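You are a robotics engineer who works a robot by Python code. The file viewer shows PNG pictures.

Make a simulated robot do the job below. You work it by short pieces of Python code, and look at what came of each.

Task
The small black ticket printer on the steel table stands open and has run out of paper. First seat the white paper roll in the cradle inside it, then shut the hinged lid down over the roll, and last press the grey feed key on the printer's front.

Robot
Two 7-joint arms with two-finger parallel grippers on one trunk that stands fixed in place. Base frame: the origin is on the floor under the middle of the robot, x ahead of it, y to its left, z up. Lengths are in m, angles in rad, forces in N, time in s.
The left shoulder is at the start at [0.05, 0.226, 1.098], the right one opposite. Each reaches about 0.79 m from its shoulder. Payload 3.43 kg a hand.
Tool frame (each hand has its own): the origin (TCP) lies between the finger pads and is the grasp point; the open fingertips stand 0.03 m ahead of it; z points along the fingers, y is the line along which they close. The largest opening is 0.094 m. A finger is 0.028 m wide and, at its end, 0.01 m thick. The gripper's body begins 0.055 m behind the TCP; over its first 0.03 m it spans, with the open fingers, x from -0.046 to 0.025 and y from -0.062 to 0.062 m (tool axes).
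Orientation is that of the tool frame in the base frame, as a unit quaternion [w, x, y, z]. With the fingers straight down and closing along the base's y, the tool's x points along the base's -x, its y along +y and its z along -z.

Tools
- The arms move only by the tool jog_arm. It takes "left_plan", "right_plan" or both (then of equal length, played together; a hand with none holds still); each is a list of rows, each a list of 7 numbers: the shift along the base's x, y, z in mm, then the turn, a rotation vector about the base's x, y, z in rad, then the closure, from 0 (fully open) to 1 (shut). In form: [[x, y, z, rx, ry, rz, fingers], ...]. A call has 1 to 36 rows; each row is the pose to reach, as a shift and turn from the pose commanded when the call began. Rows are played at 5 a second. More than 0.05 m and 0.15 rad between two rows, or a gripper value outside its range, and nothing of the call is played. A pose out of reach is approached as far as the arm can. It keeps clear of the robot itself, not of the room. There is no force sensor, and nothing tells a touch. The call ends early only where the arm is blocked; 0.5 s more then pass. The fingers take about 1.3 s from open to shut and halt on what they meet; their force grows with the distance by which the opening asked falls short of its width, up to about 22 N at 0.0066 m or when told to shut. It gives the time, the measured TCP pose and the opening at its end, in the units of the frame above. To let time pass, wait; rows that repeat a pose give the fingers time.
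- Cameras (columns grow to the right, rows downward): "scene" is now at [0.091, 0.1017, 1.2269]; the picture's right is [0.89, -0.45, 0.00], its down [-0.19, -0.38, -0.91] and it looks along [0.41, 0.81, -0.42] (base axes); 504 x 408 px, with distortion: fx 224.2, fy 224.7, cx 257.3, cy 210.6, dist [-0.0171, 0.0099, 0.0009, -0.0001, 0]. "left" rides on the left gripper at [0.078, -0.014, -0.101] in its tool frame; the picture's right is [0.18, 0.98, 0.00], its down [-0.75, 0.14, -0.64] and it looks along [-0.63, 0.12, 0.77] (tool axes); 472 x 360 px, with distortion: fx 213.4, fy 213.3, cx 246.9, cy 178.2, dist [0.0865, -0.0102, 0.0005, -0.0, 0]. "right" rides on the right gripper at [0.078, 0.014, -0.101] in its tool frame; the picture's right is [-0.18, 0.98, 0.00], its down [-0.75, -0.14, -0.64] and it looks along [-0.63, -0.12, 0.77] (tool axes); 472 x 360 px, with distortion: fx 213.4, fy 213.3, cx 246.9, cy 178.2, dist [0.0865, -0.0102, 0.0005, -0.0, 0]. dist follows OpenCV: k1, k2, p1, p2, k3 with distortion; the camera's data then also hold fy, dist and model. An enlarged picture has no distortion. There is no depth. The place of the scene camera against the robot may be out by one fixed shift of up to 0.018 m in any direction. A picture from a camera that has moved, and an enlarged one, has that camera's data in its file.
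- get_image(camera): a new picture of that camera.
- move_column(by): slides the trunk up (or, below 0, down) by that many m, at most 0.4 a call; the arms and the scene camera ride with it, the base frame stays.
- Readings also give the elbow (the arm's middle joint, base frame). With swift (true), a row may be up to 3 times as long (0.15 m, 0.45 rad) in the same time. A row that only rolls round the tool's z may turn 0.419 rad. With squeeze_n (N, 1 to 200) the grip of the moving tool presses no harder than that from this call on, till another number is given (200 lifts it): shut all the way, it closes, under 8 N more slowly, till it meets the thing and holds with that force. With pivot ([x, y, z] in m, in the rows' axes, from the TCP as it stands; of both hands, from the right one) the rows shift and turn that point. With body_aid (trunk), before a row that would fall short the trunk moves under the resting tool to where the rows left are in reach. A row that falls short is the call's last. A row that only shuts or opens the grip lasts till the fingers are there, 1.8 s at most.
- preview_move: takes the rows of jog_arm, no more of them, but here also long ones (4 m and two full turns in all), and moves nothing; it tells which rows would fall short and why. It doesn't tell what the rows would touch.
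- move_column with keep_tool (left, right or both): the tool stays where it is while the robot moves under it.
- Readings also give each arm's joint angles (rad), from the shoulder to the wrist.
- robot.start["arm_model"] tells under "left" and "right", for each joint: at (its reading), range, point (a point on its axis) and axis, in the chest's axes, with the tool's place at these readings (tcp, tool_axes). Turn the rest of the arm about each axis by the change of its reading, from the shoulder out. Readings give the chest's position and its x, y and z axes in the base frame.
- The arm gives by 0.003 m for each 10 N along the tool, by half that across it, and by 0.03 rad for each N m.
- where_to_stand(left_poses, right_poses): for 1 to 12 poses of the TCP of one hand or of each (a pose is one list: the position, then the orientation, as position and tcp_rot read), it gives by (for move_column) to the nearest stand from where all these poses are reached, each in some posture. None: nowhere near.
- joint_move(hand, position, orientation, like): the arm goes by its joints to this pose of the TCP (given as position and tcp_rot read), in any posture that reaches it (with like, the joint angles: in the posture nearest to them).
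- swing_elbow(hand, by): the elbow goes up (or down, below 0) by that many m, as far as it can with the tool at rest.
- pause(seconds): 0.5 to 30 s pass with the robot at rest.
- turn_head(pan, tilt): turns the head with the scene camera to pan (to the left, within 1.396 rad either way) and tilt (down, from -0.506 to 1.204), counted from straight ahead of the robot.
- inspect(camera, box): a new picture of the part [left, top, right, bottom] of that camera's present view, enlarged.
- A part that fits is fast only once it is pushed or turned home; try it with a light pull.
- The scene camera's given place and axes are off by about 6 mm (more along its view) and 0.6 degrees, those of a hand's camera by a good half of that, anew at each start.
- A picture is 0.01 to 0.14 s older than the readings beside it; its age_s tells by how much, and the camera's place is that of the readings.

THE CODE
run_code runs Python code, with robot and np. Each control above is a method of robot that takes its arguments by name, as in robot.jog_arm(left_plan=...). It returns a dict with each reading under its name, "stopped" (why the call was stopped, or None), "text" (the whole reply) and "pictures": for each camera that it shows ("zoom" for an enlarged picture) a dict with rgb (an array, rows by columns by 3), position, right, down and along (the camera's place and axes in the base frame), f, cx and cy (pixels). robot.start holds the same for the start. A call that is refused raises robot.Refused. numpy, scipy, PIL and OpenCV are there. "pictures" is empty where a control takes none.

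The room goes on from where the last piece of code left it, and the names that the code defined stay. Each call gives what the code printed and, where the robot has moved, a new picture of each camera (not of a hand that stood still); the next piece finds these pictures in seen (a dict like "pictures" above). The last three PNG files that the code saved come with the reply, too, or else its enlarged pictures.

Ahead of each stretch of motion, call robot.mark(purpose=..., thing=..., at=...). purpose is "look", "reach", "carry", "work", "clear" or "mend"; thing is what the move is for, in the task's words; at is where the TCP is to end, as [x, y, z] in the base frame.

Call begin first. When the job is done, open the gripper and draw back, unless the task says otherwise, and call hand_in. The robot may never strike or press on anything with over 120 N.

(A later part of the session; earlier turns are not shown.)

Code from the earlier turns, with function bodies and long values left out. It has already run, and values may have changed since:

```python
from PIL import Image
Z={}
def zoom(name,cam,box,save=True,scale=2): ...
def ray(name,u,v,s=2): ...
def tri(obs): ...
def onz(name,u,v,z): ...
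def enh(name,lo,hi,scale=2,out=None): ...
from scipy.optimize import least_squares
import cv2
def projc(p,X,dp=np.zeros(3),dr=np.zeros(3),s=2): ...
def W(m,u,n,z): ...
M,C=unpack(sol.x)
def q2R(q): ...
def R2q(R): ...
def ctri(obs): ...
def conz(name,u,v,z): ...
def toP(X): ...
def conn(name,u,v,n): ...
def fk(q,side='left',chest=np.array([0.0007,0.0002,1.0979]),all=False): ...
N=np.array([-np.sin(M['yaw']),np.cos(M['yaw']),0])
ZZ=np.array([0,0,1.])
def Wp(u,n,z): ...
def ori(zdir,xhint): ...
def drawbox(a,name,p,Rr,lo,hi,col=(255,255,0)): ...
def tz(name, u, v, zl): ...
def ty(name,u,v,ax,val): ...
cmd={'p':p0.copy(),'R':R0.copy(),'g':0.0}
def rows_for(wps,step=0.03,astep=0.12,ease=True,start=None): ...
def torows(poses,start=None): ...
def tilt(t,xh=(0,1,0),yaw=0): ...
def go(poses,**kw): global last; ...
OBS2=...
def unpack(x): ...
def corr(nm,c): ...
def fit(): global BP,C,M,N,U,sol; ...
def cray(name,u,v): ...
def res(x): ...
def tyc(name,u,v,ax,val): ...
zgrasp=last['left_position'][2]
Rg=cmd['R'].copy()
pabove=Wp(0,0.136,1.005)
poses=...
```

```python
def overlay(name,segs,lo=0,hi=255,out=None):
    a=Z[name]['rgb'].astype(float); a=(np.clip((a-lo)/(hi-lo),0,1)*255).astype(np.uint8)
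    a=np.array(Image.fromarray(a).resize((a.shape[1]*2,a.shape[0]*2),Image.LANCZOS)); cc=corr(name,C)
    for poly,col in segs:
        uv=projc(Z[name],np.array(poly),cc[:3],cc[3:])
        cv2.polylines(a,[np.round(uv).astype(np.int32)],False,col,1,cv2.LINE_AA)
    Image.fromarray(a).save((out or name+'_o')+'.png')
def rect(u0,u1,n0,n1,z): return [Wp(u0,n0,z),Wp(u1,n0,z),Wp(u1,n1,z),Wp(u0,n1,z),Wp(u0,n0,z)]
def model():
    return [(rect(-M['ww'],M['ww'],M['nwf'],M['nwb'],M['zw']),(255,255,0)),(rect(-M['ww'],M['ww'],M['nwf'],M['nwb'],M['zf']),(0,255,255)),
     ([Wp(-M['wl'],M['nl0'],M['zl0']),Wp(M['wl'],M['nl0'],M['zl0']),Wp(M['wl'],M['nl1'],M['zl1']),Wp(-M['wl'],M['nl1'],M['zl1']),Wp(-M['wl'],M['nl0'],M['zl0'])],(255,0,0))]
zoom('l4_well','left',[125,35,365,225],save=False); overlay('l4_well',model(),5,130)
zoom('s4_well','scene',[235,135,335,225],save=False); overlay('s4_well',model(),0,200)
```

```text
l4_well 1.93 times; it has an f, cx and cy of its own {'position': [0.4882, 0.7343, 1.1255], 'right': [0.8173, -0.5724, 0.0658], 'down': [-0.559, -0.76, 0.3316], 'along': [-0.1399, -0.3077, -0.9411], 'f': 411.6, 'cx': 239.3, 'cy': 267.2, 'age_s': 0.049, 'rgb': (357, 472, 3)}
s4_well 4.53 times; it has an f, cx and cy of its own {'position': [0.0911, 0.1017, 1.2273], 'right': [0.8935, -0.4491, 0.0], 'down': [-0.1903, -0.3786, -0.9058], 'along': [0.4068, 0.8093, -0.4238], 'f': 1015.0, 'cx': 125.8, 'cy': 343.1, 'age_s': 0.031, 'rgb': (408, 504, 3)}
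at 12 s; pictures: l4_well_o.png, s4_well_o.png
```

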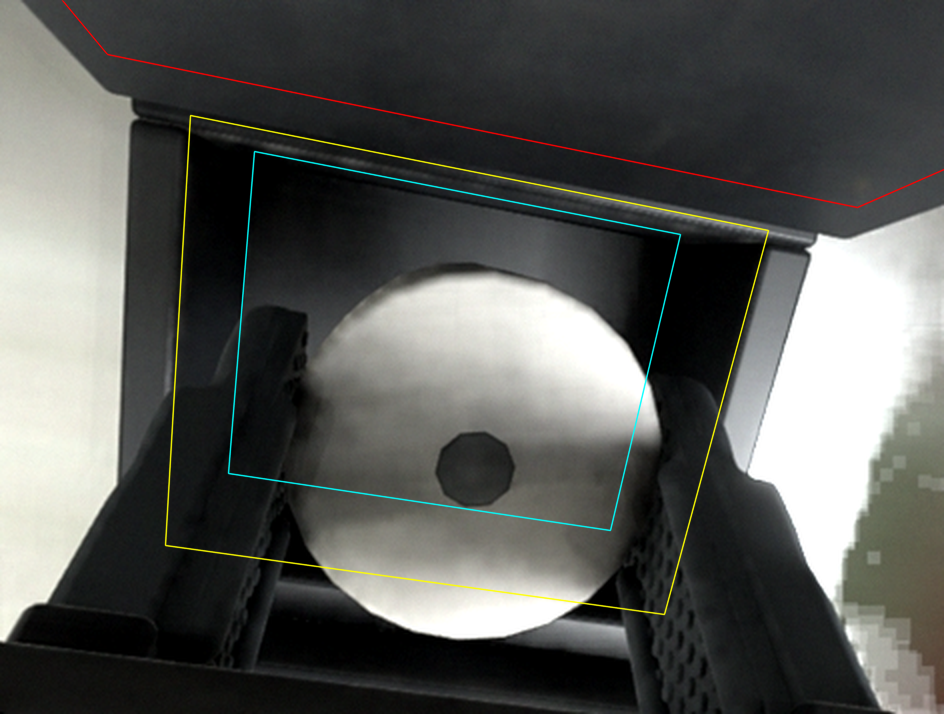

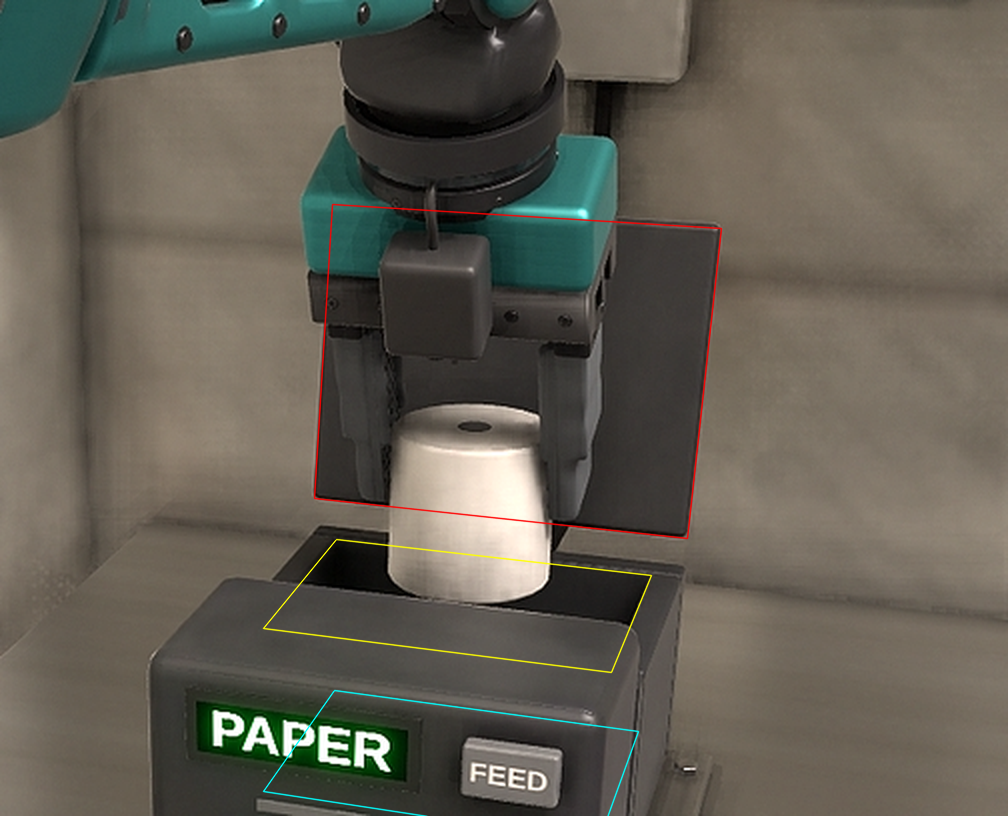

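```python
OBS2+=[
(lambda m:W(m,-m['wb'],m['nwb'],m['zw']),[('l4_well',132,118)]),
(lambda m:W(m,m['wb'],m['nwb'],m['zw']),[('l4_well',812,251),('s_well',863,402)]),
(lambda m:W(m,-m['wl'],m['nl0'],m['zl0']),[('l4_well',108,91)]),
(lambda m:W(m,m['wl'],m['nl0'],m['zl0']),[('l4_well',851,239)]),
]
VIEWS=['l','l2','l3','l4']; init2=dict(M); fit()
overlay('l4_well',model(),5,130)
pm=np.array(last['left_position']);Rm=q2R(last['left_tcp_rot'])
print('roll top',toP(conz('l4_well',475,468,pm[2]-(zgrasp-M['rz']))),toP(pm))
```

```text
{'x0': (0.3757, 0.0008), 'y0': (0.6018, 0.0008), 'yaw': (-0.784, 0.0025), 'wt': (0.0491, 0.0002), 'nt0': (-0.1099, 0.0007), 'nt1': (-0.0021, 0.0007), 'zt': (0.8969, 0.0018), 'wp': (0.0919, 0.0003), 'zp': (0.8559, 0.0018), 'Lp': (0.1988, 0.001), 'ws': (0.0349, 0.0003), 'zs': (0.9137, 0.0018), 'ww': (0.0632, 0.0003), 'nwb': (0.1868, 0.0007), 'zw': (0.9347, 0.0017), 'wb': (0.0746, 0.0003), 'nb': (0.1991, 0.0009), 'zf': (0.8673, 0.0018), 'wl': (0.0744, 0.0003), 'nl0': (0.1894, 0.0008), 'zl0': (0.9506, 0.0017), 'nl1': (0.2125, 0.0017), 'zl1': (1.0637, 0.0017), 'rx': (0.4417, 0.0007), 'ry': (0.3983, 0.0005), 'rz': (0.9092, 0.0018), 'ku0': (0.0331, 0.0003), 'ku1': (0.0626, 0.0004), 'kn': (-0.0065, 0.0011), 'kz0': (0.9309, 0.0018), 'kz1': (0.948, 0.0018), 'du0': (-0.0552, 0.0005), 'du1': (0.0145, 0.0004), 'dz0': (0.9306, 0.0019), 'dz1': (0.9478, 0.0019), 'dn': (-0.0022, 0.0012), 'sn': (-0.0014, 0.0009), 'nwf': (0.092, 0.0006), 'rr': (0.0296, 0.0002), 'ztab': (0.8524, 0.0018)}
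{'s': array([-0.0013,  0.0032, -0.0027,  0.0059,  0.0008,  0.0034]), 'L': array([ 0.0018,  0.0016, -0.0002,  0.0023, -0.0028, -0.0031]), 'r': array([-0.0007, -0.0006, -0.0008, -0.0022,  0.002 ,  0.0005]), 'vl': array([ 0.0001,  0.0001, -0.0003, -0.0008,  0.0011,  0.0013]), 'vl2': array([-0.0002,  0.0001,  0.0002,  0.0007,  0.0016, -0.0003]), 'vl3': array([-0.0001, -0.0004,  0.0001, -0.001 ,  0.0002,  0.0001]), 'vl4': array([ 0.0002,  0.0002,  0.0001,  0.0004, -0.0006, -0.0001])}
[-0.1  0.4  0.4 -0.7 -0.1 -0.1  1.   0.1  0.7 -0.2 -0.  -0.6 -0.7 -0.7 -0.8  0.1 -0.   0.2 -0.5  0.3 -0.3  0.2  0.6 -0.1  0.1 -0.2 -0.1  0.6 -0.6
  0.4  0.4 -0.4  0.4 -0.5 -0.8 -0.8 -0.1  0.1 -0.4  1.   0.4  0.1 -1.4  1.1  1.5 -0.6 -0.5  0.7  0.2  0.6  0.4  0.7  1.4 -1.2 -1.  -0.1  0.  -1.
 -1.8 -0.4  0.8 -0.1 -0.1 -0.8  0.3 -0.6  0.4  0.   0.2 -0.3  0.   0.2  0.1 -0.   0.1 -0.1 -0.  -0.2 -0.5 -0.2 -0.4  0.1 -0.4  0.2 -0.2  0.5 -0.1
 -0.4  0.1  0.1 -0.2  0.3 -1.   1.   0.2 -1.3  0.5 -0.3 -0.7 -0.3 -0.2  0.2  0.1  0.4 -0.3 -0.5 -0.1 -0.8  0.7  0.1  0.6  0.3 -1.   0.1 -0.8 -0.4
 -0.3 -0.3 -0.1  0.4 -0.3  0.8  0.1  0.5  0.9  0.8 -0.1  0.6 -0.7 -0.8 -0.4 -0.3 -0.4 -0.6  0.5  0.1  0.3  0.2 -0.7 -0.4  0.5  0.6 -0.4  0.2  0.4
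  0.3  0.8 -0.1 -0.1 -0.8  0.2 -0.5  0.1  0.   0.4  0.4  0.3  0.2 -0.3 -0.1 -0.1  0.1 -0.5 -0.3 -0.4  0.6  0.   0.1  0.5 -0.2 -0.2 -0.   0.2 -1.3
  0.5  0.8 -0.4 -0.2  1.  -0.   0. ]
roll top [0.0007 0.1417 1.0022] [0.0001 0.137  1.0039]
at 12 s; pictures: l4_well_o.png
```

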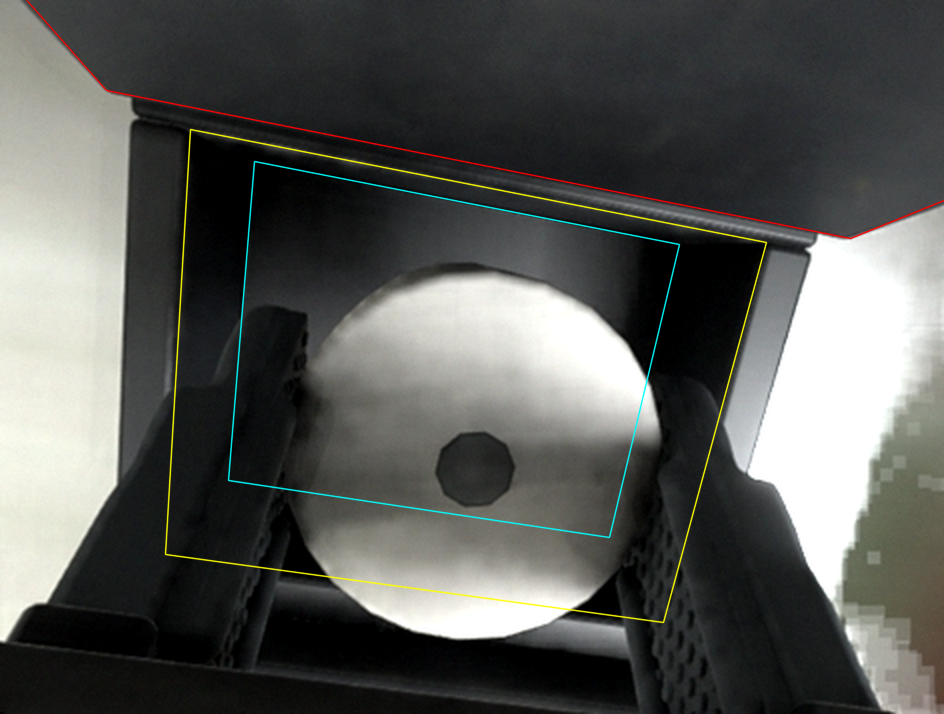

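```python
pseat=cmd['p'].copy(); pseat[2]=zgrasp+(M['zf']-M['ztab'])+0.0006
zs=[0.995,0.977,0.958,0.943,0.933,0.9285,pseat[2]]
poses=[(np.r_[pseat[:2],z],Rg,1) for z in zs]
pr=robot.preview_move(left_plan=torows(poses));print(pr['text'])
if pr['text'].startswith('every row'):
    robot.mark(purpose='carry',thing='white paper roll',at=[float(v) for v in pseat])
    r=go(poses)
```

```text
every row is in reach
time: 13.6
left_position: [0.4726, 0.6988, 0.9282]
left_tcp_rot: [-0.069, 0.908, 0.376, 0.168]
left_gripper_width: 0.0592
left_joint angles: [-1.047, 2.007, 0.574, 0.796, 1.972, -1.025, -2.812]
left_elbow: [0.1773, 0.4961, 1.1542]
right_position: [0.2819, 0.022, 1.2481]
right_tcp_rot: [0.0, -0.001, 1.0, 0.001]
right_gripper_width: 0.094
right_joint angles: [2.283, 0.105, -1.22, 1.41, -0.862, 2.009, -1.541]
right_elbow: [0.2777, -0.2381, 1.3026]
left joints allow a turn about the tool's z of: [0.175, -6.109]
trunk travel left (down, up): [-0.125, 0.142]
chest position: [0.0004, -0.0001, 1.0984]
chest axes: [[1.0, 0.0, 0.0003], [0.0, 1.0, 0.0003], [-0.0003, -0.0003, 1.0]]
head pan, tilt: [1.105, 0.438]
tcpP [0.0001 0.1371 0.9282] err mm [ 0.1379 -0.5249  1.7354] ang [-0.0015  0.     -0.0006] elbowP [-0.0658 -0.215   1.1542]
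at 14 s; pictures: scene, left
```

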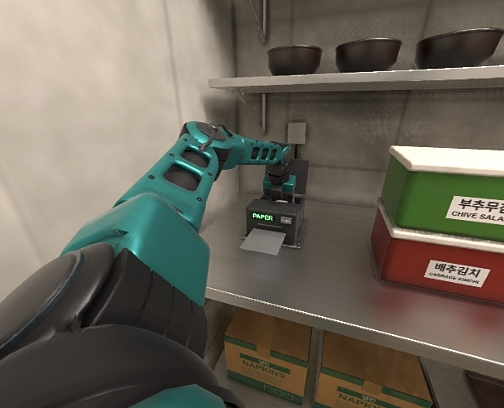

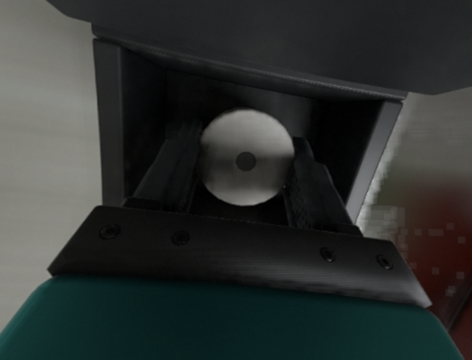

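```python
zoom('l5_well','left',[70,5,420,240],save=False); overlay('l5_well',model(),5,110)
zoom('s5_well','scene',[235,150,325,235],save=False); enh('s5_well',0,170)
pm=np.array(last['left_position']);Rm=q2R(last['left_tcp_rot'])
```

```text
l5_well 1.42 times; it has an f, cx and cy of its own {'position': [0.4884, 0.735, 1.0492], 'right': [0.8166, -0.5731, 0.0678], 'down': [-0.5606, -0.7598, 0.3293], 'along': [-0.1373, -0.3068, -0.9418], 'f': 303.1, 'cx': 238.3, 'cy': 246.5, 'age_s': 0.021, 'rgb': (357, 472, 3)}
s5_well 4.80 times; it has an f, cx and cy of its own {'position': [0.0907, 0.1014, 1.2275], 'right': [0.8935, -0.4491, 0.0002], 'down': [-0.1899, -0.3782, -0.906], 'along': [0.4069, 0.8095, -0.4232], 'f': 1076.5, 'cx': 142.6, 'cy': 291.3, 'age_s': 0.035, 'rgb': (408, 504, 3)}
at 14 s; pictures: l5_well_o.png, s5_well_e.png
```

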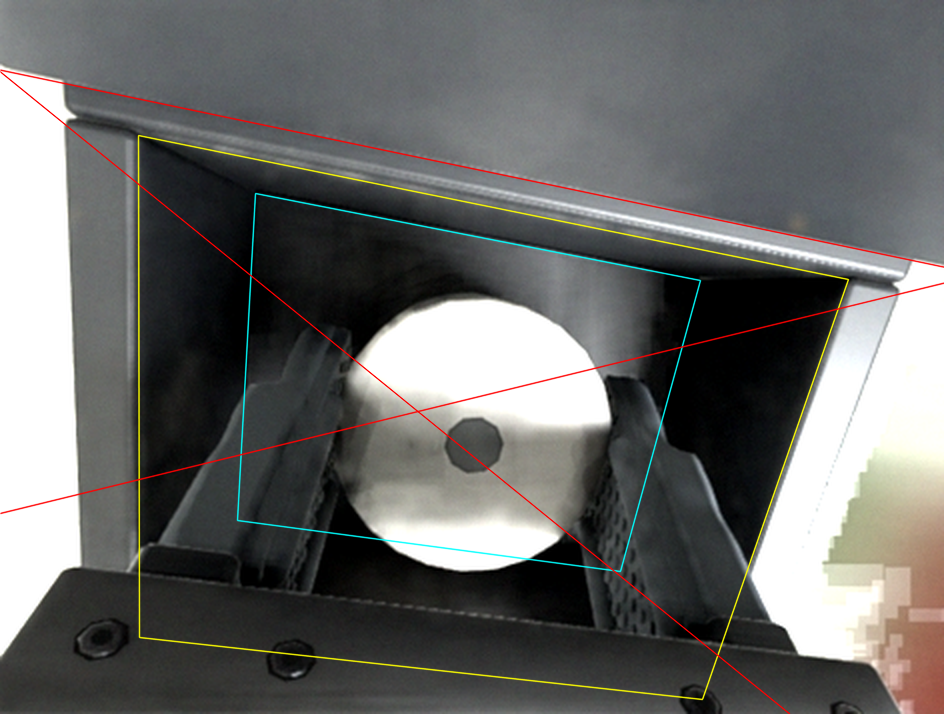

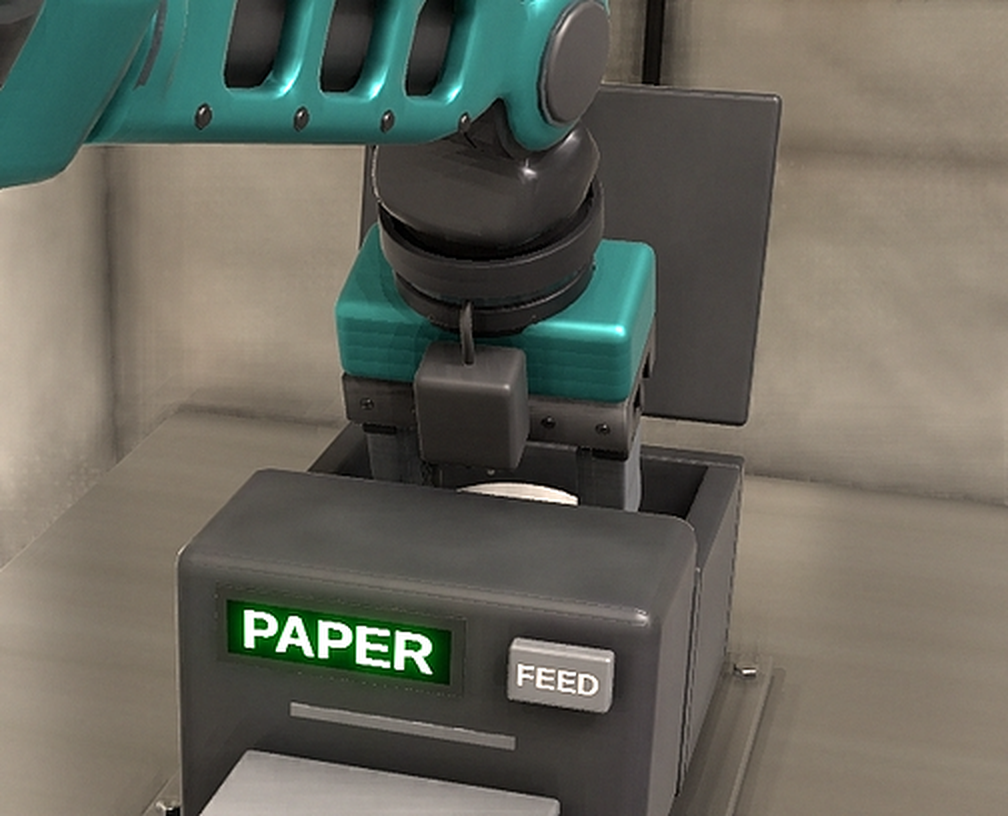

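```python
pc=cmd['p'].copy()
g_open=0.17
rel=[(pc.copy(),Rg,g_open)]
up=rows_for([(Wp(0,0.136,0.975),tilt(23),g_open),(Wp(0,0.148,1.05),tilt(36),0.6)],step=0.028,astep=0.1,start=dict(p=pc,R=Rg,g=g_open))
poses=rel+up
for p,Rr,g in poses: print(toP(p),round(np.degrees(np.arccos(-Rr[2,2])),1),round(g,2))
ahead=poses+[(Wp(0,0.205,1.10),tilt(53),1),(Wp(0,0.224,1.083),tilt(54),1),(Wp(0,0.12,1.05),tilt(40),1),(Wp(0,0.09,0.975),tilt(40),1)]
print(robot.preview_move(left_plan=torows(ahead))['text'])
```

```text
[-0.      0.1376  0.9265] 21.0 0.17
[-0.      0.1368  0.937 ] 21.4 0.17
[-0.      0.1361  0.9568] 22.2 0.17
[0.     0.1361 0.9799] 23.9 0.2
[0.     0.1379 1.003 ] 27.8 0.33
[0.    0.142 1.026] 31.8 0.46
[0.     0.1458 1.042 ] 34.6 0.55
[0.    0.148 1.05 ] 36.0 0.6
every row is in reach
at 14 s; pictures: scene
```

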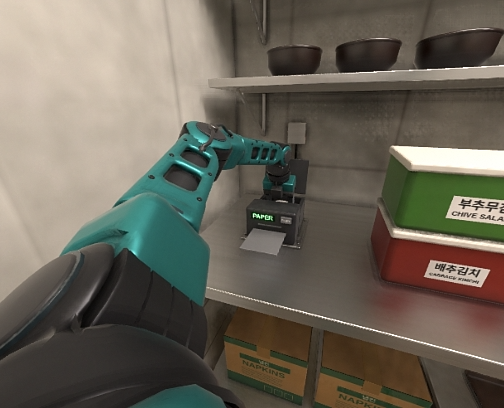

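```python
robot.mark(purpose='clear',thing='white paper roll',at=[float(v) for v in poses[-1][0]])
r=go(poses)
```

```text
time: 16.0
left_position: [0.4804, 0.7052, 1.0504]
left_tcp_rot: [-0.118, 0.879, 0.363, 0.286]
left_gripper_width: 0.0379
left_joint angles: [-0.614, 1.948, 0.489, 1.0, 1.63, -1.037, -2.648]
left_elbow: [0.1352, 0.506, 1.1834]
right_position: [0.2822, 0.0223, 1.2479]
right_tcp_rot: [0.0, -0.001, 1.0, 0.0]
right_gripper_width: 0.094
right_joint angles: [2.283, 0.105, -1.22, 1.41, -0.862, 2.009, -1.541]
right_elbow: [0.2777, -0.2381, 1.3026]
left joints allow a turn about the tool's z of: [0.349, -5.585]
trunk travel left (down, up): [-0.125, 0.142]
chest position: [0.0006, 0.0002, 1.0983]
chest axes: [[1.0, 0.0, 0.0001], [0.0, 1.0, 0.0001], [-0.0001, -0.0001, 1.0]]
head pan, tilt: [1.105, 0.438]
tcpP [0.0011 0.1471 1.0504] err mm [ 1.1271 -0.8694  0.4   ] ang [ 0.0004 -0.0007 -0.0035] elbowP [-0.1026 -0.2377  1.1834]
at 16 s; pictures: scene, left
```

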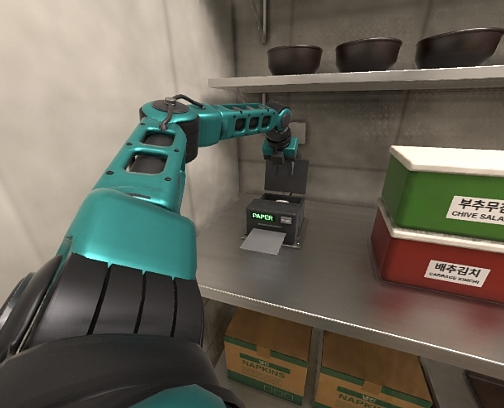

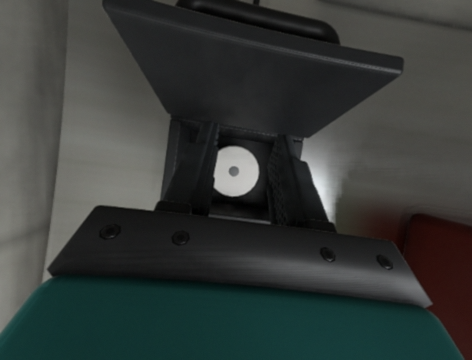

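```python
zoom('l6_lid','left',[90,0,420,240],save=False); overlay('l6_lid',model(),5,130)
zoom('l6_h','left',[160,0,360,80],save=False); enh('l6_h',5,130)
zoom('s6_well','scene',[235,130,335,235],save=False); enh('s6_well',0,190)
```

```text
l6_lid 1.50 times; it has an f, cx and cy of its own {'position': [0.4717, 0.7186, 1.176], 'right': [0.8009, -0.589, 0.1072], 'down': [-0.5974, -0.7984, 0.0758], 'along': [0.0409, -0.1247, -0.9914], 'f': 320.1, 'cx': 225.1, 'cy': 259.8, 'age_s': 0.027, 'rgb': (357, 472, 3)}
l6_h 2.44 times; it has an f, cx and cy of its own {'position': [0.4717, 0.7186, 1.176], 'right': [0.8009, -0.589, 0.1072], 'down': [-0.5974, -0.7984, 0.0758], 'along': [0.0409, -0.1247, -0.9914], 'f': 520.6, 'cx': 205.8, 'cy': 423.5, 'age_s': 0.027, 'rgb': (357, 472, 3)}
s6_well 3.88 times; it has an f, cx and cy of its own {'position': [0.091, 0.1016, 1.2273], 'right': [0.8935, -0.449, 0.0], 'down': [-0.1902, -0.3785, -0.9058], 'along': [0.4068, 0.8094, -0.4236], 'f': 870.6, 'cx': 143.8, 'cy': 313.6, 'age_s': 0.042, 'rgb': (408, 504, 3)}
at 16 s; pictures: l6_lid_o.png, l6_h_e.png, s6_well_e.png
```

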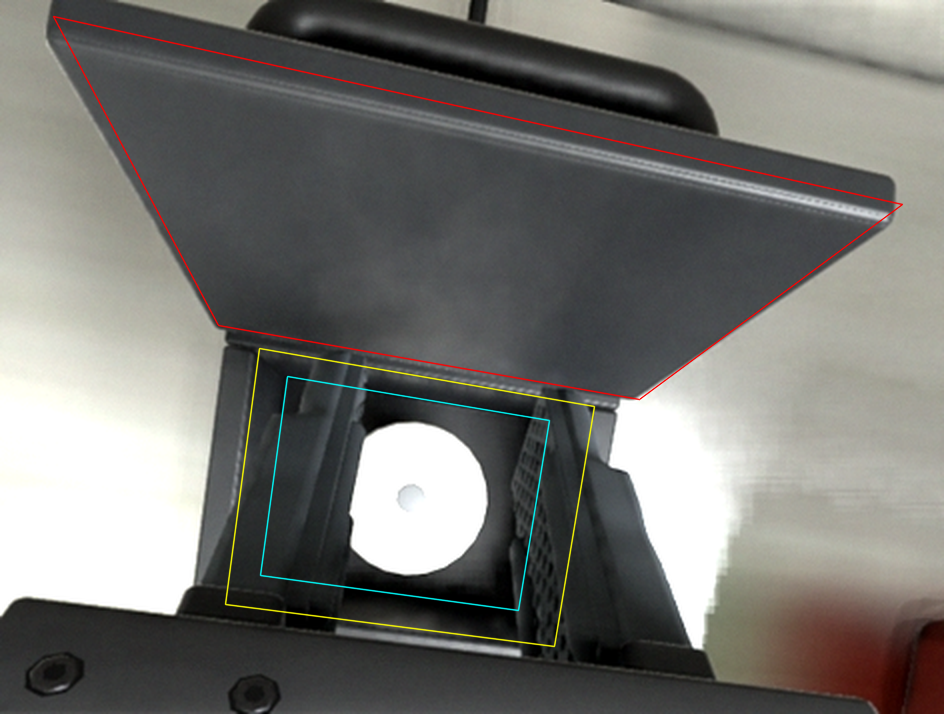

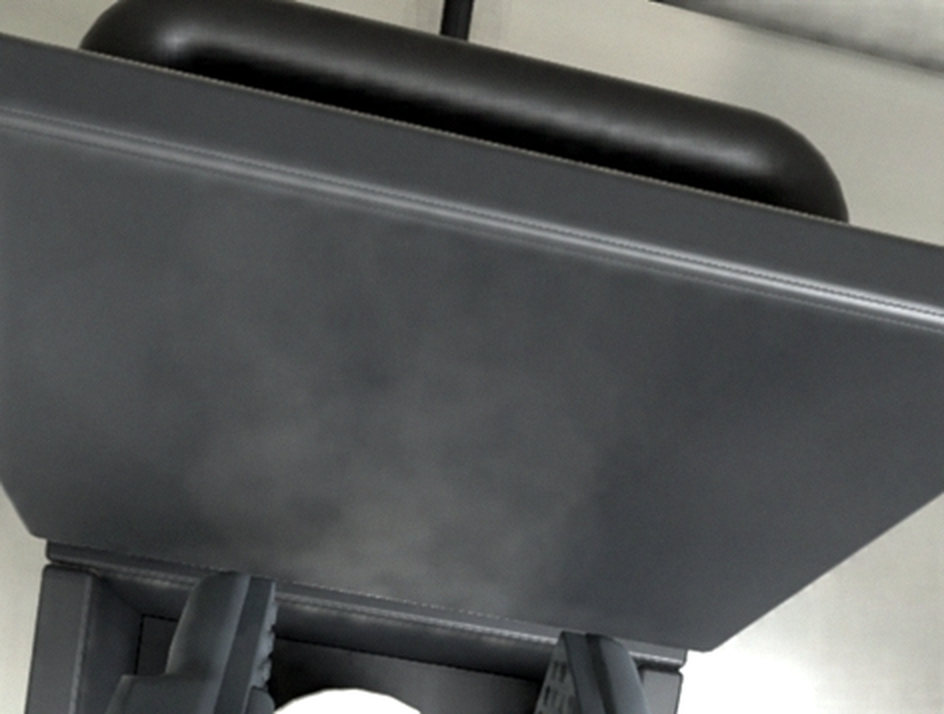

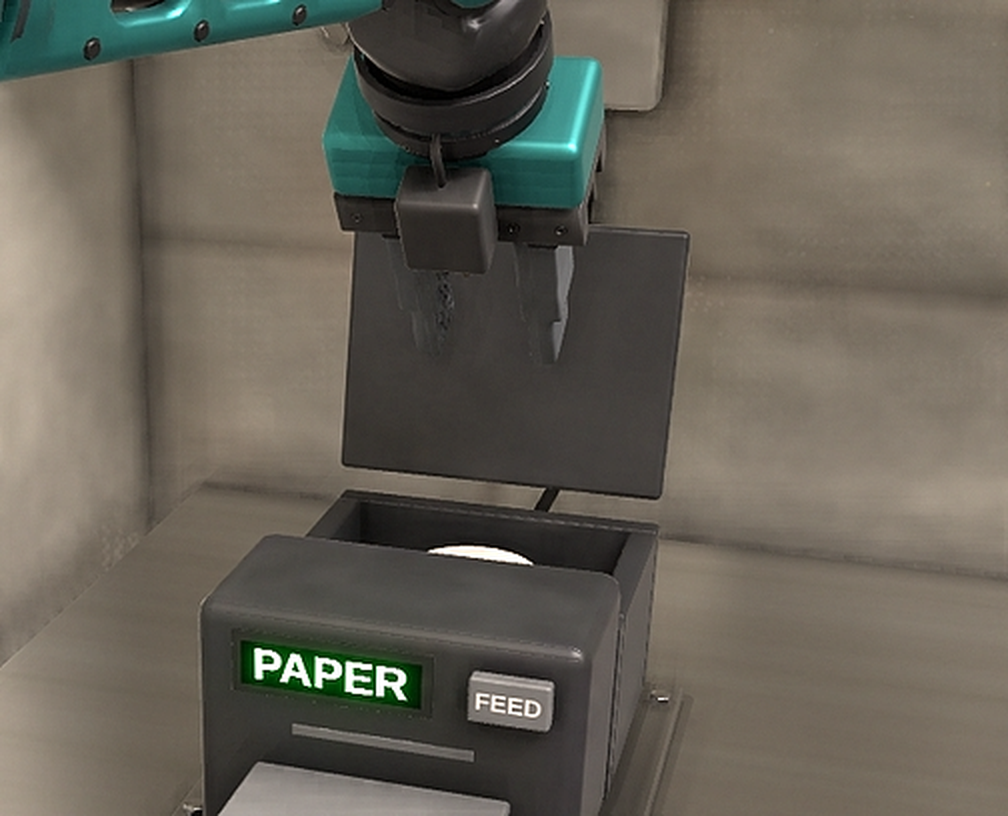

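```python
OBS2+=[
(lambda m:W(m,-m['wl'],m['nl0'],m['zl0']),[('l6_lid',217,327)]),
(lambda m:W(m,m['wl'],m['nl0'],m['zl0']),[('l6_lid',635,400)]),
(lambda m:W(m,-m['wl'],m['nl1'],m['zl1']),[('l6_lid',46,33)]),
(lambda m:W(m,m['wl'],m['nl1'],m['zl1']),[('l6_lid',895,217)]),
(lambda m:W(m,-m['wb'],m['nwb'],m['zw']),[('l6_lid',224,344)]),
(lambda m:W(m,m['wb'],m['nwb'],m['zw']),[('l6_lid',619,410)]),
]
VIEWS=['l','l2','l3','l4','l6']; init2=dict(M); fit()
print('top face',[toP(conz('l6_lid',*uv,M['zl1']-0.0015)) for uv in [(895,178),(500,88),(52,0)]])
print('roll in well',toP(conz('l6_lid',411,497,0.9265)))
for z in (1.05,1.04,1.03,1.02,1.01):
    print(z,[toP(conz('l6_h',*uv,z)) for uv in [(480,43),(470,85),(82,47),(848,220),(180,42),(762,158)]])
print('start ray',[conn('l_lid',650,533,n) for n in (0.22,0.24,0.26)])
Z['l6_full']=robot.inspect(camera='left',box=[0,0,472,360])['pictures']['zoom']
Image.fromarray(Z['l6_full']['rgb']).resize((944,714),Image.LANCZOS).save('l6_full.png')
```

```text
{'x0': (0.3757, 0.0008), 'y0': (0.6019, 0.0008), 'yaw': (-0.7826, 0.0022), 'wt': (0.0491, 0.0002), 'nt0': (-0.11, 0.0007), 'nt1': (-0.0021, 0.0007), 'zt': (0.8961, 0.0017), 'wp': (0.0919, 0.0003), 'zp': (0.8552, 0.0017), 'Lp': (0.1988, 0.001), 'ws': (0.0349, 0.0003), 'zs': (0.9131, 0.0017), 'ww': (0.0633, 0.0002), 'nwb': (0.1869, 0.0007), 'zw': (0.9339, 0.0016), 'wb': (0.0746, 0.0002), 'nb': (0.1991, 0.0009), 'zf': (0.8665, 0.0017), 'wl': (0.0743, 0.0003), 'nl0': (0.1895, 0.0007), 'zl0': (0.9499, 0.0016), 'nl1': (0.2105, 0.0008), 'zl1': (1.0635, 0.0015), 'rx': (0.442, 0.0007), 'ry': (0.3984, 0.0005), 'rz': (0.9085, 0.0017), 'ku0': (0.033, 0.0003), 'ku1': (0.0626, 0.0004), 'kn': (-0.0065, 0.0011), 'kz0': (0.9302, 0.0017), 'kz1': (0.9473, 0.0017), 'du0': (-0.0553, 0.0005), 'du1': (0.0145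, 0.0004), 'dz0': (0.9299, 0.0018), 'dz1': (0.9471, 0.0018), 'dn': (-0.0023, 0.0012), 'sn': (-0.0015, 0.0009), 'nwf': (0.0921, 0.0006), 'rr': (0.0296, 0.0002), 'ztab': (0.8517, 0.0018)}
{'s': array([-0.0009,  0.0028, -0.0032,  0.0054,  0.0003,  0.0048]), 'L': array([ 0.0019,  0.0011,  0.0001,  0.0014, -0.0028, -0.0042]), 'r': array([-0.0007, -0.0007, -0.0009, -0.0025,  0.0021,  0.0004]), 'vl': array([ 0.0001,  0.0001, -0.0004, -0.001 ,  0.001 ,  0.0017]), 'vl2': array([-0.0003,  0.0001,  0.0001,  0.0007,  0.0016, -0.0001]), 'vl3': array([-0.0001, -0.0004,  0.0001, -0.001 ,  0.0002,  0.0001]), 'vl4': array([-0.    ,  0.0002,  0.    ,  0.0007,  0.0001,  0.0001]), 'vl6': array([ 0.0003, -0.    ,  0.0002, -0.0002, -0.0006, -0.0008])}
[-0.1  0.5  0.3 -0.7 -0.1 -0.1  1.1  0.   0.7 -0.2  0.  -0.5 -0.8 -0.7 -0.7 -0.   0.   0.3 -0.4  0.3 -0.3  0.2  0.6 -0.3  0.3 -0.2 -0.1  0.7 -0.6
  0.3  0.4 -0.3  0.4 -0.5 -0.9 -0.8 -0.1  0.1 -0.5  0.9  0.5  0.  -1.4  1.4  1.6 -0.5 -0.4  0.7  0.3  0.6  0.5  0.9  1.5 -1.3 -0.7 -0.2 -0.1 -0.8
 -1.9 -0.3  0.3 -0.4 -0.1 -1.5 -0.  -0.6  0.4  0.   0.2 -0.3 -0.   0.2  0.1 -0.   0.1 -0.1 -0.  -0.1 -0.5 -0.2 -0.4  0.1 -0.4  0.2 -0.2  0.5 -0.2
 -0.4  0.1  0.1 -0.3  0.2 -1.   1.   0.3 -1.3  0.6 -0.1 -0.7 -0.3 -0.1  0.2  0.1  0.4 -0.3 -0.5 -0.1 -0.7  0.5  0.1  0.6  0.2 -0.8  0.2 -0.6 -0.2
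 -0.6 -0.3 -0.7 -0.   0.3 -0.2  0.1 -0.4  0.1  0.2  0.7  0.   0.1  0.6 -0.1  0.3 -0.4  0.8  0.   0.7  1.   0.5  0.1  0.4 -0.7 -1.1 -0.3 -0.3 -0.5
 -0.6  0.5  0.1  0.3  0.3 -0.7 -0.5  0.5  0.8 -0.5  0.2  0.3  0.3  0.8 -0.  -0.1 -0.8  0.1 -0.5  0.1  0.  -0.1  0.5  0.   0.3  0.   0.   0.5 -0.1
  0.4 -0.1 -0.3 -0.4 -0.1  0.  -0.5 -0.3 -0.4  0.6  0.   0.2  0.5 -0.1 -0.3 -0.   0.2 -1.2  0.5  0.7 -0.4 -0.3  1.1 -0.1  0. ]
top face [array([0.0739, 0.2182, 1.062 ]), array([-0.0016,  0.2183,  1.062 ]), array([-0.0748,  0.2163,  1.062 ])]
roll in well [0.0001 0.1418 0.9265]
1.05 [array([-0.0037,  0.2364,  1.05  ]), array([-0.0041,  0.2316,  1.05  ]), array([-0.0478,  0.2261,  1.05  ]), array([0.044 , 0.2262, 1.05  ]), array([-0.0373,  0.229 ,  1.05  ]), array([0.032, 0.231, 1.05 ])]
1.04 [array([-0.0031,  0.2433,  1.04  ]), array([-0.0035,  0.238 ,  1.04  ]), array([-0.0507,  0.2321,  1.04  ]), array([0.0484, 0.2322, 1.04  ]), array([-0.0393,  0.2352,  1.04  ]), array([0.0355, 0.2374, 1.04  ])]
1.03 [array([-0.0024,  0.2501,  1.03  ]), array([-0.0029,  0.2445,  1.03  ]), array([-0.0535,  0.2381,  1.03  ]), array([0.0529, 0.2382, 1.03  ]), array([-0.0413,  0.2415,  1.03  ]), array([0.039 , 0.2438, 1.03  ])]
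1.02 [array([-0.0018,  0.257 ,  1.02  ]), array([-0.0023,  0.251 ,  1.02  ]), array([-0.0563,  0.2442,  1.02  ]), array([0.0573, 0.2443, 1.02  ]), array([-0.0433,  0.2478,  1.02  ]), array([0.0425, 0.2502, 1.02  ])]
1.01 [array([-0.0011,  0.2638,  1.01  ]), array([-0.0017,  0.2574,  1.01  ]), array([-0.0592,  0.2502,  1.01  ]), array([0.0617, 0.2503, 1.01  ]), array([-0.0454,  0.254 ,  1.01  ]), array([0.0459, 0.2567, 1.01  ])]
start ray [array([-0.0324,  0.22  ,  1.0618]), array([-0.0361,  0.24  ,  1.052 ]), array([-0.0398,  0.26  ,  1.0423])]
at 16 s; pictures: l6_full.png
```

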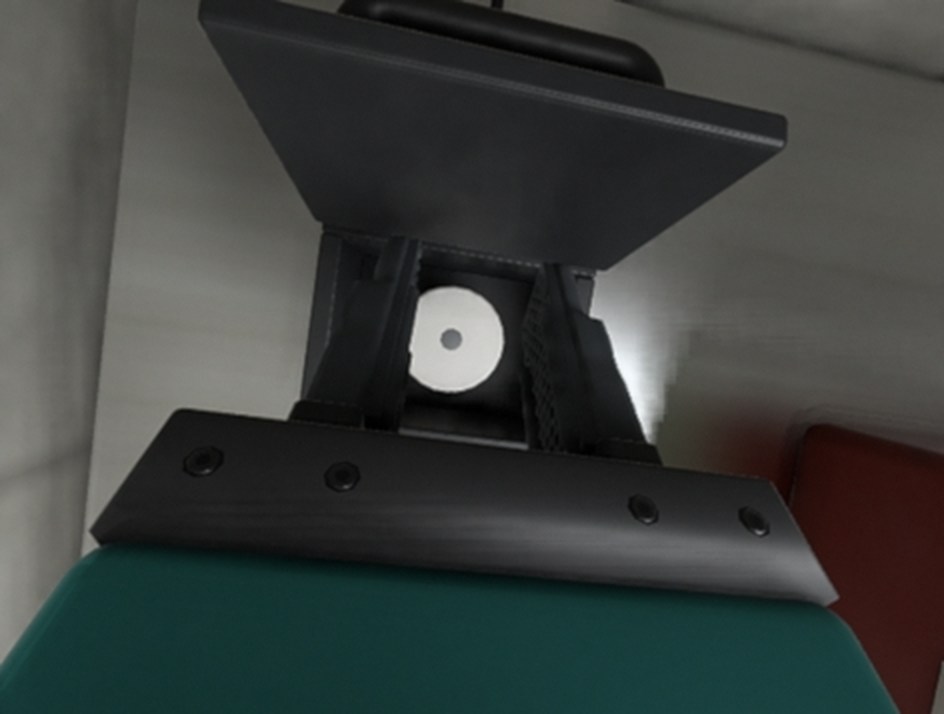

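```python
print('wall', [conn('s6_well',150,530,n) for n in (0.39,0.41)], 'table left edge',toP(conz('l6_full',131,10,M['ztab'])),toP(conz('l6_full',86,510,M['ztab'])))
E=np.array([0.2183,1.062])
def axes2(t):
    t=np.radians(t); return np.array([np.cos(t),np.sin(t)]),np.array([np.sin(t),-np.cos(t)])
def tcp_for(pt,xt,zt,t):
    x2,z2=axes2(t); return pt-xt*x2-zt*z2
def tl(t):
    t=np.radians(t); z=np.sin(t)*N-np.cos(t)*ZZ; x=np.cos(t)*N+np.sin(t)*ZZ; return np.c_[x,np.cross(z,x),z]
pre=tcp_for(E,-0.021,-0.012,61); hook=tcp_for(E,-0.014,-0.021,61)
print(pre,hook)
poses=rows_for([(Wp(0,0.172,1.092),tl(50),1),(Wp(0,0.203,1.096),tl(58),1),(Wp(0,*pre),tl(61),1)],step=0.02,astep=0.1)
for p,Rr,g in poses:
    c=toP(p+Rr@np.array([-0.014,0,0.03])); c2=toP(p+Rr@np.array([0.014,0,0.03])); cam=toP(p+Rr@np.array([0.078,0,-0.101]))
    print(toP(p),round(np.degrees(np.arccos(-Rr[2,2])),1),round(g,2),'tip',c[1:],c2[1:],'cam',cam[1:])
print(robot.preview_move(left_plan=torows(poses+[(Wp(0,*hook),tl(61),1)]))['text'])
```

```text
wall [array([-0.2595,  0.39  ,  0.819 ]), array([-0.2682,  0.41  ,  0.8105])] table left edge [-0.2313  0.3187  0.8517] [-0.2277 -0.0144  0.8517]
[0.239  1.0745] [0.2435 1.0641]
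[0.0002 0.1498 1.0594] 38.1 0.66 tip [0.1574 1.0272] [0.1794 1.0445] cam [0.1488 1.187 ]
[0.0001 0.1556 1.075 ] 42.2 0.78 tip [0.1653 1.0434] [0.1861 1.0622] cam [0.1455 1.2022]
[0.     0.165  1.0879] 46.9 0.91 tip [0.1774 1.0571] [0.1965 1.0776] cam [0.1445 1.2138]
[-0.      0.1767  1.0932] 51.5 1.0 tip [0.1915 1.0636] [0.2089 1.0855] cam [0.1462 1.2171]
[-0.      0.1941  1.0956] 55.8 1.0 tip [0.211  1.0672] [0.2268 1.0903] cam [0.1545 1.2169]
[0.     0.2102 1.0951] 58.6 1.0 tip [0.2285 1.0675] [0.2431 1.0914] cam [0.1647 1.2143]
[0.     0.2247 1.0878] 59.8 1.0 tip [0.2436 1.0606] [0.2577 1.0848] cam [0.1768 1.2061]
[0.     0.2344 1.0795] 60.6 1.0 tip [0.2536 1.0525] [0.2674 1.0769] cam [0.1847 1.197 ]
[-0.      0.239   1.0745] 61.0 1.0 tip [0.2584 1.0478] [0.272  1.0722] cam [0.1885 1.1917]
every row is in reach
at 16 s; pictures: scene
```

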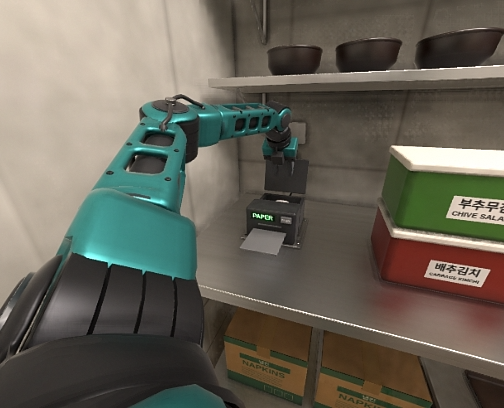

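```python
poses=rows_for([(Wp(0,0.170,1.096),tl(50),1),(Wp(0,0.205,1.100),tl(58),1),(Wp(0,*pre),tl(61),1)],step=0.02,astep=0.1)
robot.mark(purpose='reach',thing='hinged lid',at=[float(v) for v in poses[-1][0]])
r=go(poses)
```

```text
time: 18.3
left_position: [0.5448, 0.7713, 1.0726]
left_tcp_rot: [-0.195, 0.795, 0.331, 0.469]
left_gripper_width: 0.0
left_joint angles: [-0.944, 2.054, 0.567, 0.716, 1.602, -0.508, -2.59]
left_elbow: [0.1818, 0.4918, 1.1733]
right_position: [0.2822, 0.0222, 1.248]
right_tcp_rot: [0.0, -0.001, 1.0, 0.0]
right_gripper_width: 0.094
right_joint angles: [2.283, 0.105, -1.22, 1.41, -0.862, 2.009, -1.541]
right_elbow: [0.2777, -0.2381, 1.3026]
left joints allow a turn about the tool's z of: [0.349, -5.585]
trunk travel left (down, up): [-0.125, 0.142]
chest position: [0.0007, 0.0001, 1.0983]
chest axes: [[1.0, 0.0, 0.0001], [0.0, 1.0, 0.0001], [-0.0001, -0.0001, 1.0]]
head pan, tilt: [1.105, 0.438]
tcpP [0.0004 0.2394 1.0726] err mm [ 0.4481  0.426  -1.9493] ang [ 0.0005 -0.0011  0.0006] elbowP [-0.0598 -0.2147  1.1733]
at 18 s; pictures: scene, left
```

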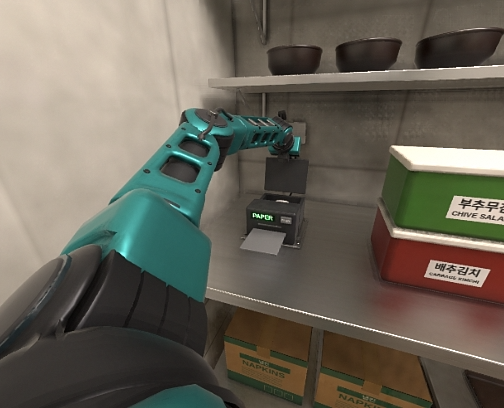

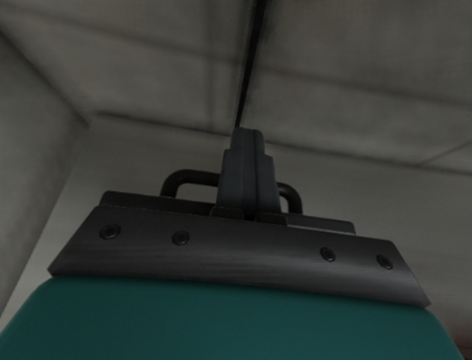

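```python
zoom('l7_h','left',[90,115,370,255],save=False); enh('l7_h',5,120)
zoom('l7_hl','left',[140,150,240,225],save=False); enh('l7_hl',5,120)
zoom('s7','scene',[245,120,325,200],save=False); enh('s7',0,190)
```

```text
l7_h 1.74 times; it has an f, cx and cy of its own {'position': [0.4976, 0.7468, 1.1888], 'right': [0.759, -0.6302, 0.1637], 'down': [-0.5536, -0.7569, -0.3473], 'along': [0.3428, 0.173, -0.9234], 'f': 372.1, 'cx': 262.8, 'cy': 167.0, 'age_s': 0.05, 'rgb': (357, 472, 3)}
l7_hl 4.78 times; it has an f, cx and cy of its own {'position': [0.4976, 0.7468, 1.1888], 'right': [0.759, -0.6302, 0.1637], 'down': [-0.5536, -0.7569, -0.3473], 'along': [0.3428, 0.173, -0.9234], 'f': 1020.1, 'cx': 502.7, 'cy': 134.4, 'age_s': 0.05, 'rgb': (357, 472, 3)}
s7 5.09 times; it has an f, cx and cy of its own {'position': [0.091, 0.1016, 1.2273], 'right': [0.8935, -0.4491, 0.0], 'down': [-0.1902, -0.3785, -0.9059], 'along': [0.4068, 0.8094, -0.4236], 'f': 1140.1, 'cx': 110.3, 'cy': 461.9, 'age_s': 0.032, 'rgb': (408, 504, 3)}
at 18 s; pictures: l7_h_e.png, l7_hl_e.png, s7_e.png
```

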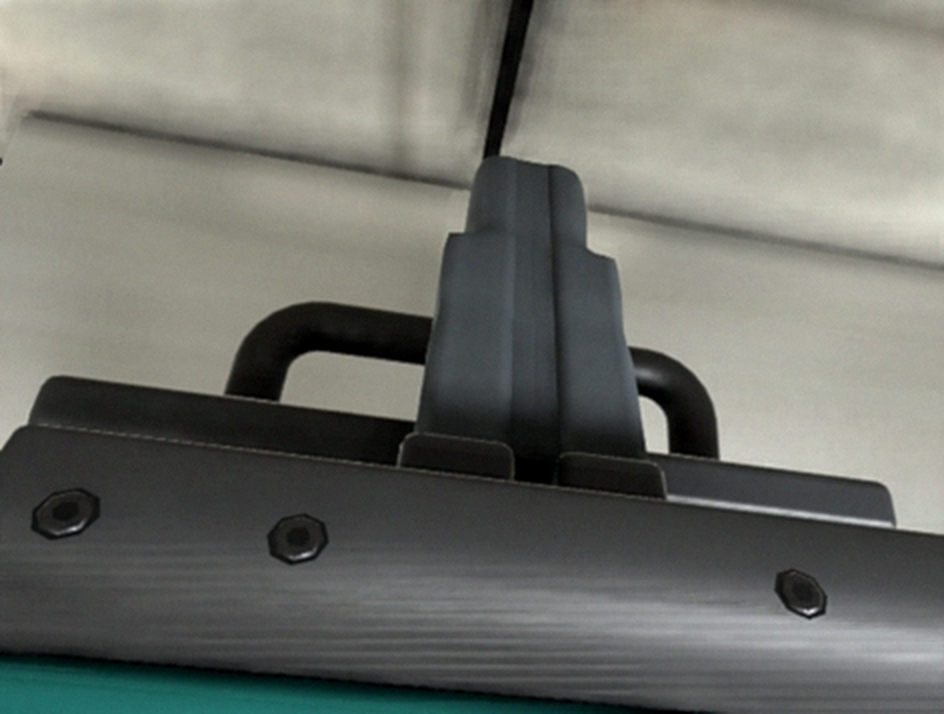

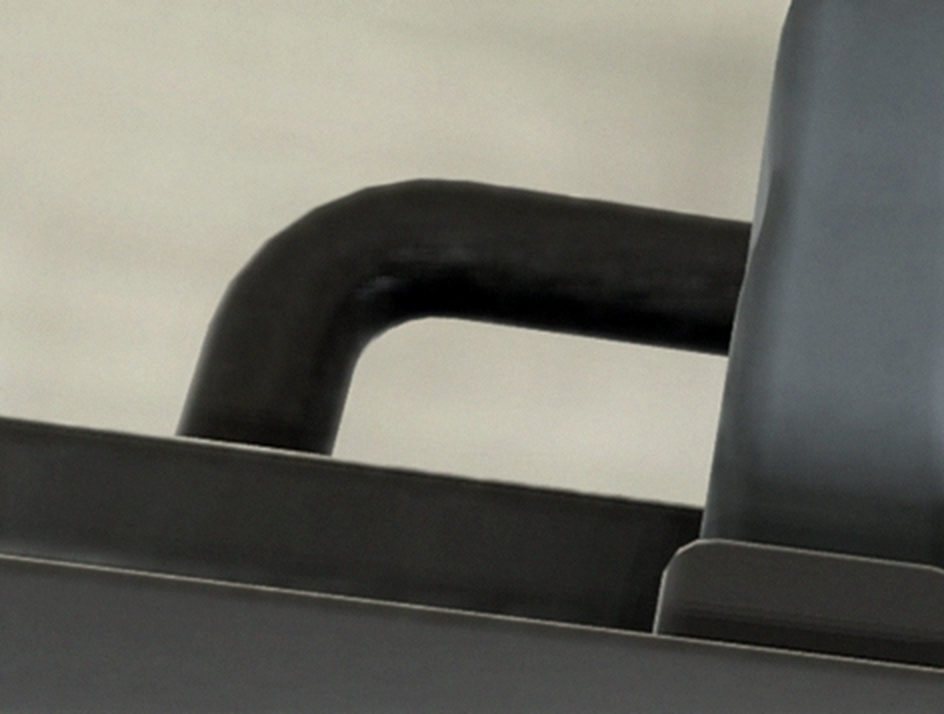

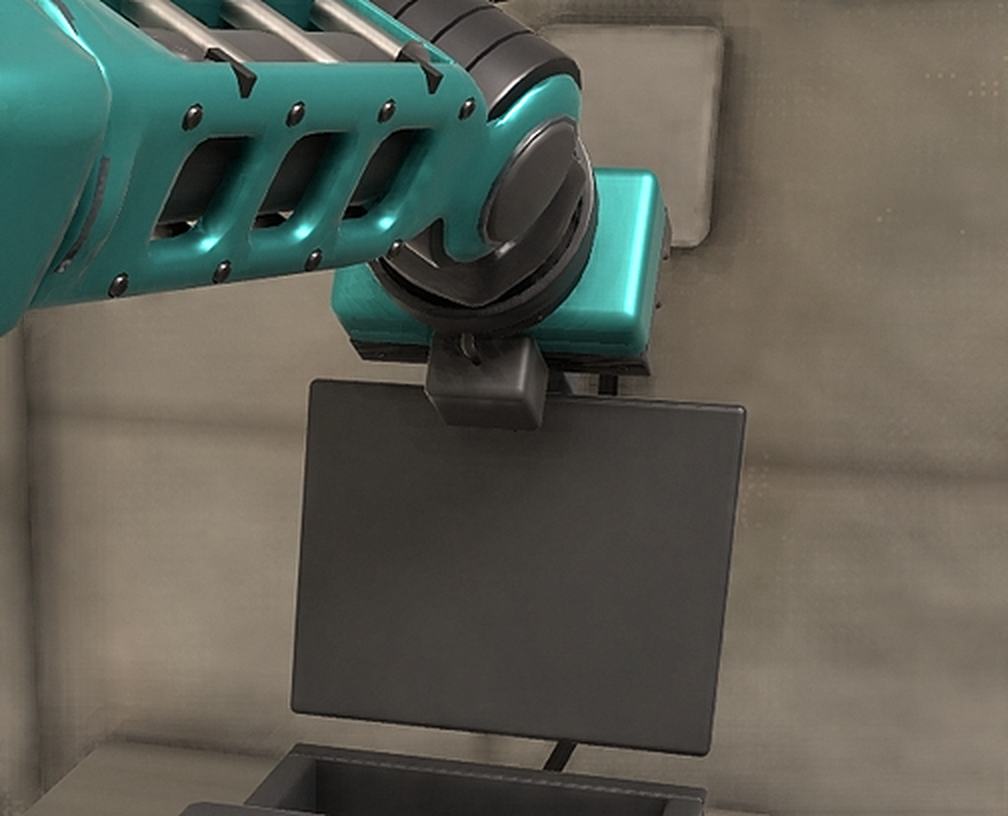

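```python
def r2(name,u,v):
    o,d=cray(name,u,v); a=toP(o); b=toP(o+d)-a; b2=b[1:]/np.linalg.norm(b[1:]); return a[1:],b2
def sd(name,u,v,c):
    a,b=r2(name,u,v); nrm=np.array([-b[1],b[0]]); return (c-a)@nrm   # + : c lies beyond the ray
f=lambda x:[sd('l6_h',480,43,x[:2])+x[2],sd('l6_h',700,96,x[:2])+x[2],sd('l7_hl',600,200,x[:2])+x[2],sd('l7_hl',600,339,x[:2])-x[2]]
s_=least_squares(f,[0.24,1.03,0.005]);print('bar',s_.x,s_.fun)
print('E check',sd('l7_hl',500,479,E),sd('l7_h',800,471,E),sd('l7_h',100,381,E),sd('s7',640,399,E))
print('lid corners',toP(conz('l7_h',40,374,1.062)),toP(conz('l7_h',890,483,1.062)))
print('posts',[toP(conz('l7_h',*uv,s_.x[1])) for uv in [(226,393),(719,457)]])
```

```text
bar [0.2485 1.0219 0.0059] [-0.  0. -0. -0.]
E check -0.0009632051834289106 -0.0010462356767024998 -0.0006622064713114115 -0.0010813177660992182
lid corners [-0.076   0.2188  1.062 ] [0.0733 0.2194 1.062 ]
posts [array([-0.0574,  0.2298,  1.0219]), array([0.0568, 0.2301, 1.0219])]
at 18 s; pictures: none, as the robot has not moved
```

```python
H=np.array([0.198,0.945]); E=np.array([0.219,1.062]); BAR=s_.x[:2].copy(); TH0=100.5
def rotlid(pt,th):
    a=np.radians(TH0-th); d=pt-H; return H+np.array([np.cos(a)*d[0]-np.sin(a)*d[1],np.sin(a)*d[0]+np.cos(a)*d[1]])
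def clear_rect(tcp,t,pt,lo=(-0.014,-0.055),hi=(0.014,0.03)):
    x2,z2=axes2(t); q=np.array([(pt-tcp)@x2,(pt-tcp)@z2]); return np.linalg.norm(q-np.clip(q,lo,hi))
plan=[(100.5,0.036,61,0.002),(98.5,0.032,60,0),(95,0.026,58,0),(91,0.021,55.5,0),(86.5,0.018,53,0),(81.5,0.016,51,0),(76,0.015,49.5,0),(70,0.0145,48,0),(64,0.014,47,0),(59,0.014,46.5,0),(56,0.014,46,0)]
poses=[]
for th,ov,t,gap in plan:
    tcp=tcp_for(rotlid(E,th),-0.014-gap,0.0275-ov,t); x2,z2=axes2(t)
    tip=tcp-0.014*x2+0.03*z2
    print(th,tcp,'tip r',round(np.linalg.norm(tip-H),4),'bar clr',round(clear_rect(tcp,t,rotlid(BAR,th))-0.006,4))
    poses.append((Wp(0,*tcp),tl(t),1))
pr=robot.preview_move(left_plan=torows(poses));print(pr['text'])
if pr['text'].startswith('every row'):
    robot.mark(purpose='work',thing='hinged lid',at=[float(v) for v in poses[-1][0]])
    r=go(poses)
```

```text
100.5 [0.2342 1.0719] tip r 0.1145 bar clr 0.0178
98.5 [0.2258 1.0725] tip r 0.1108 bar clr 0.0158
95 [0.2138 1.0761] tip r 0.1088 bar clr 0.0178
91 [0.202  1.0791] tip r 0.1076 bar clr 0.0209
86.5 [0.1909 1.0805] tip r 0.1066 bar clr 0.0233
81.5 [0.1796 1.0806] tip r 0.1059 bar clr 0.0251
76 [0.1682 1.0789] tip r 0.1051 bar clr 0.0253
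70 [0.1564 1.0756] tip r 0.1041 bar clr 0.0241
64 [0.145 1.071] tip r 0.1036 bar clr 0.0223
59 [0.136 1.066] tip r 0.103 bar clr 0.02
56 [0.131  1.0626] tip r 0.1028 bar clr 0.0184
every row is in reach
time: 20.9
left_position: [0.4681, 0.6939, 1.0615]
left_tcp_rot: [-0.152, 0.85, 0.352, 0.362]
left_gripper_width: 0.0
left_joint angles: [-0.305, 1.778, 0.367, 1.3, 1.253, -1.023, -2.433]
left_elbow: [0.0889, 0.5237, 1.16]
right_position: [0.2822, 0.0224, 1.2479]
right_tcp_rot: [0.0, -0.001, 1.0, 0.0]
right_gripper_width: 0.094
right_joint angles: [2.283, 0.105, -1.22, 1.41, -0.862, 2.009, -1.541]
right_elbow: [0.2777, -0.2381, 1.3026]
left joints allow a turn about the tool's z of: [0.524, -5.411]
trunk travel left (down, up): [-0.125, 0.142]
chest position: [0.0007, 0.0003, 1.0983]
chest axes: [[1.0, 0.0, 0.0], [0.0, 1.0, -0.0001], [0.0, 0.0001, 1.0]]
head pan, tilt: [1.105, 0.438]
tcpP [0.0006 0.1304 1.0615] err mm [ 0.6432 -0.5497 -1.118 ] ang [ 0.0052 -0.0002 -0.0014] elbowP [-0.1482 -0.2576  1.16  ]
at 21 s; pictures: scene, left
```

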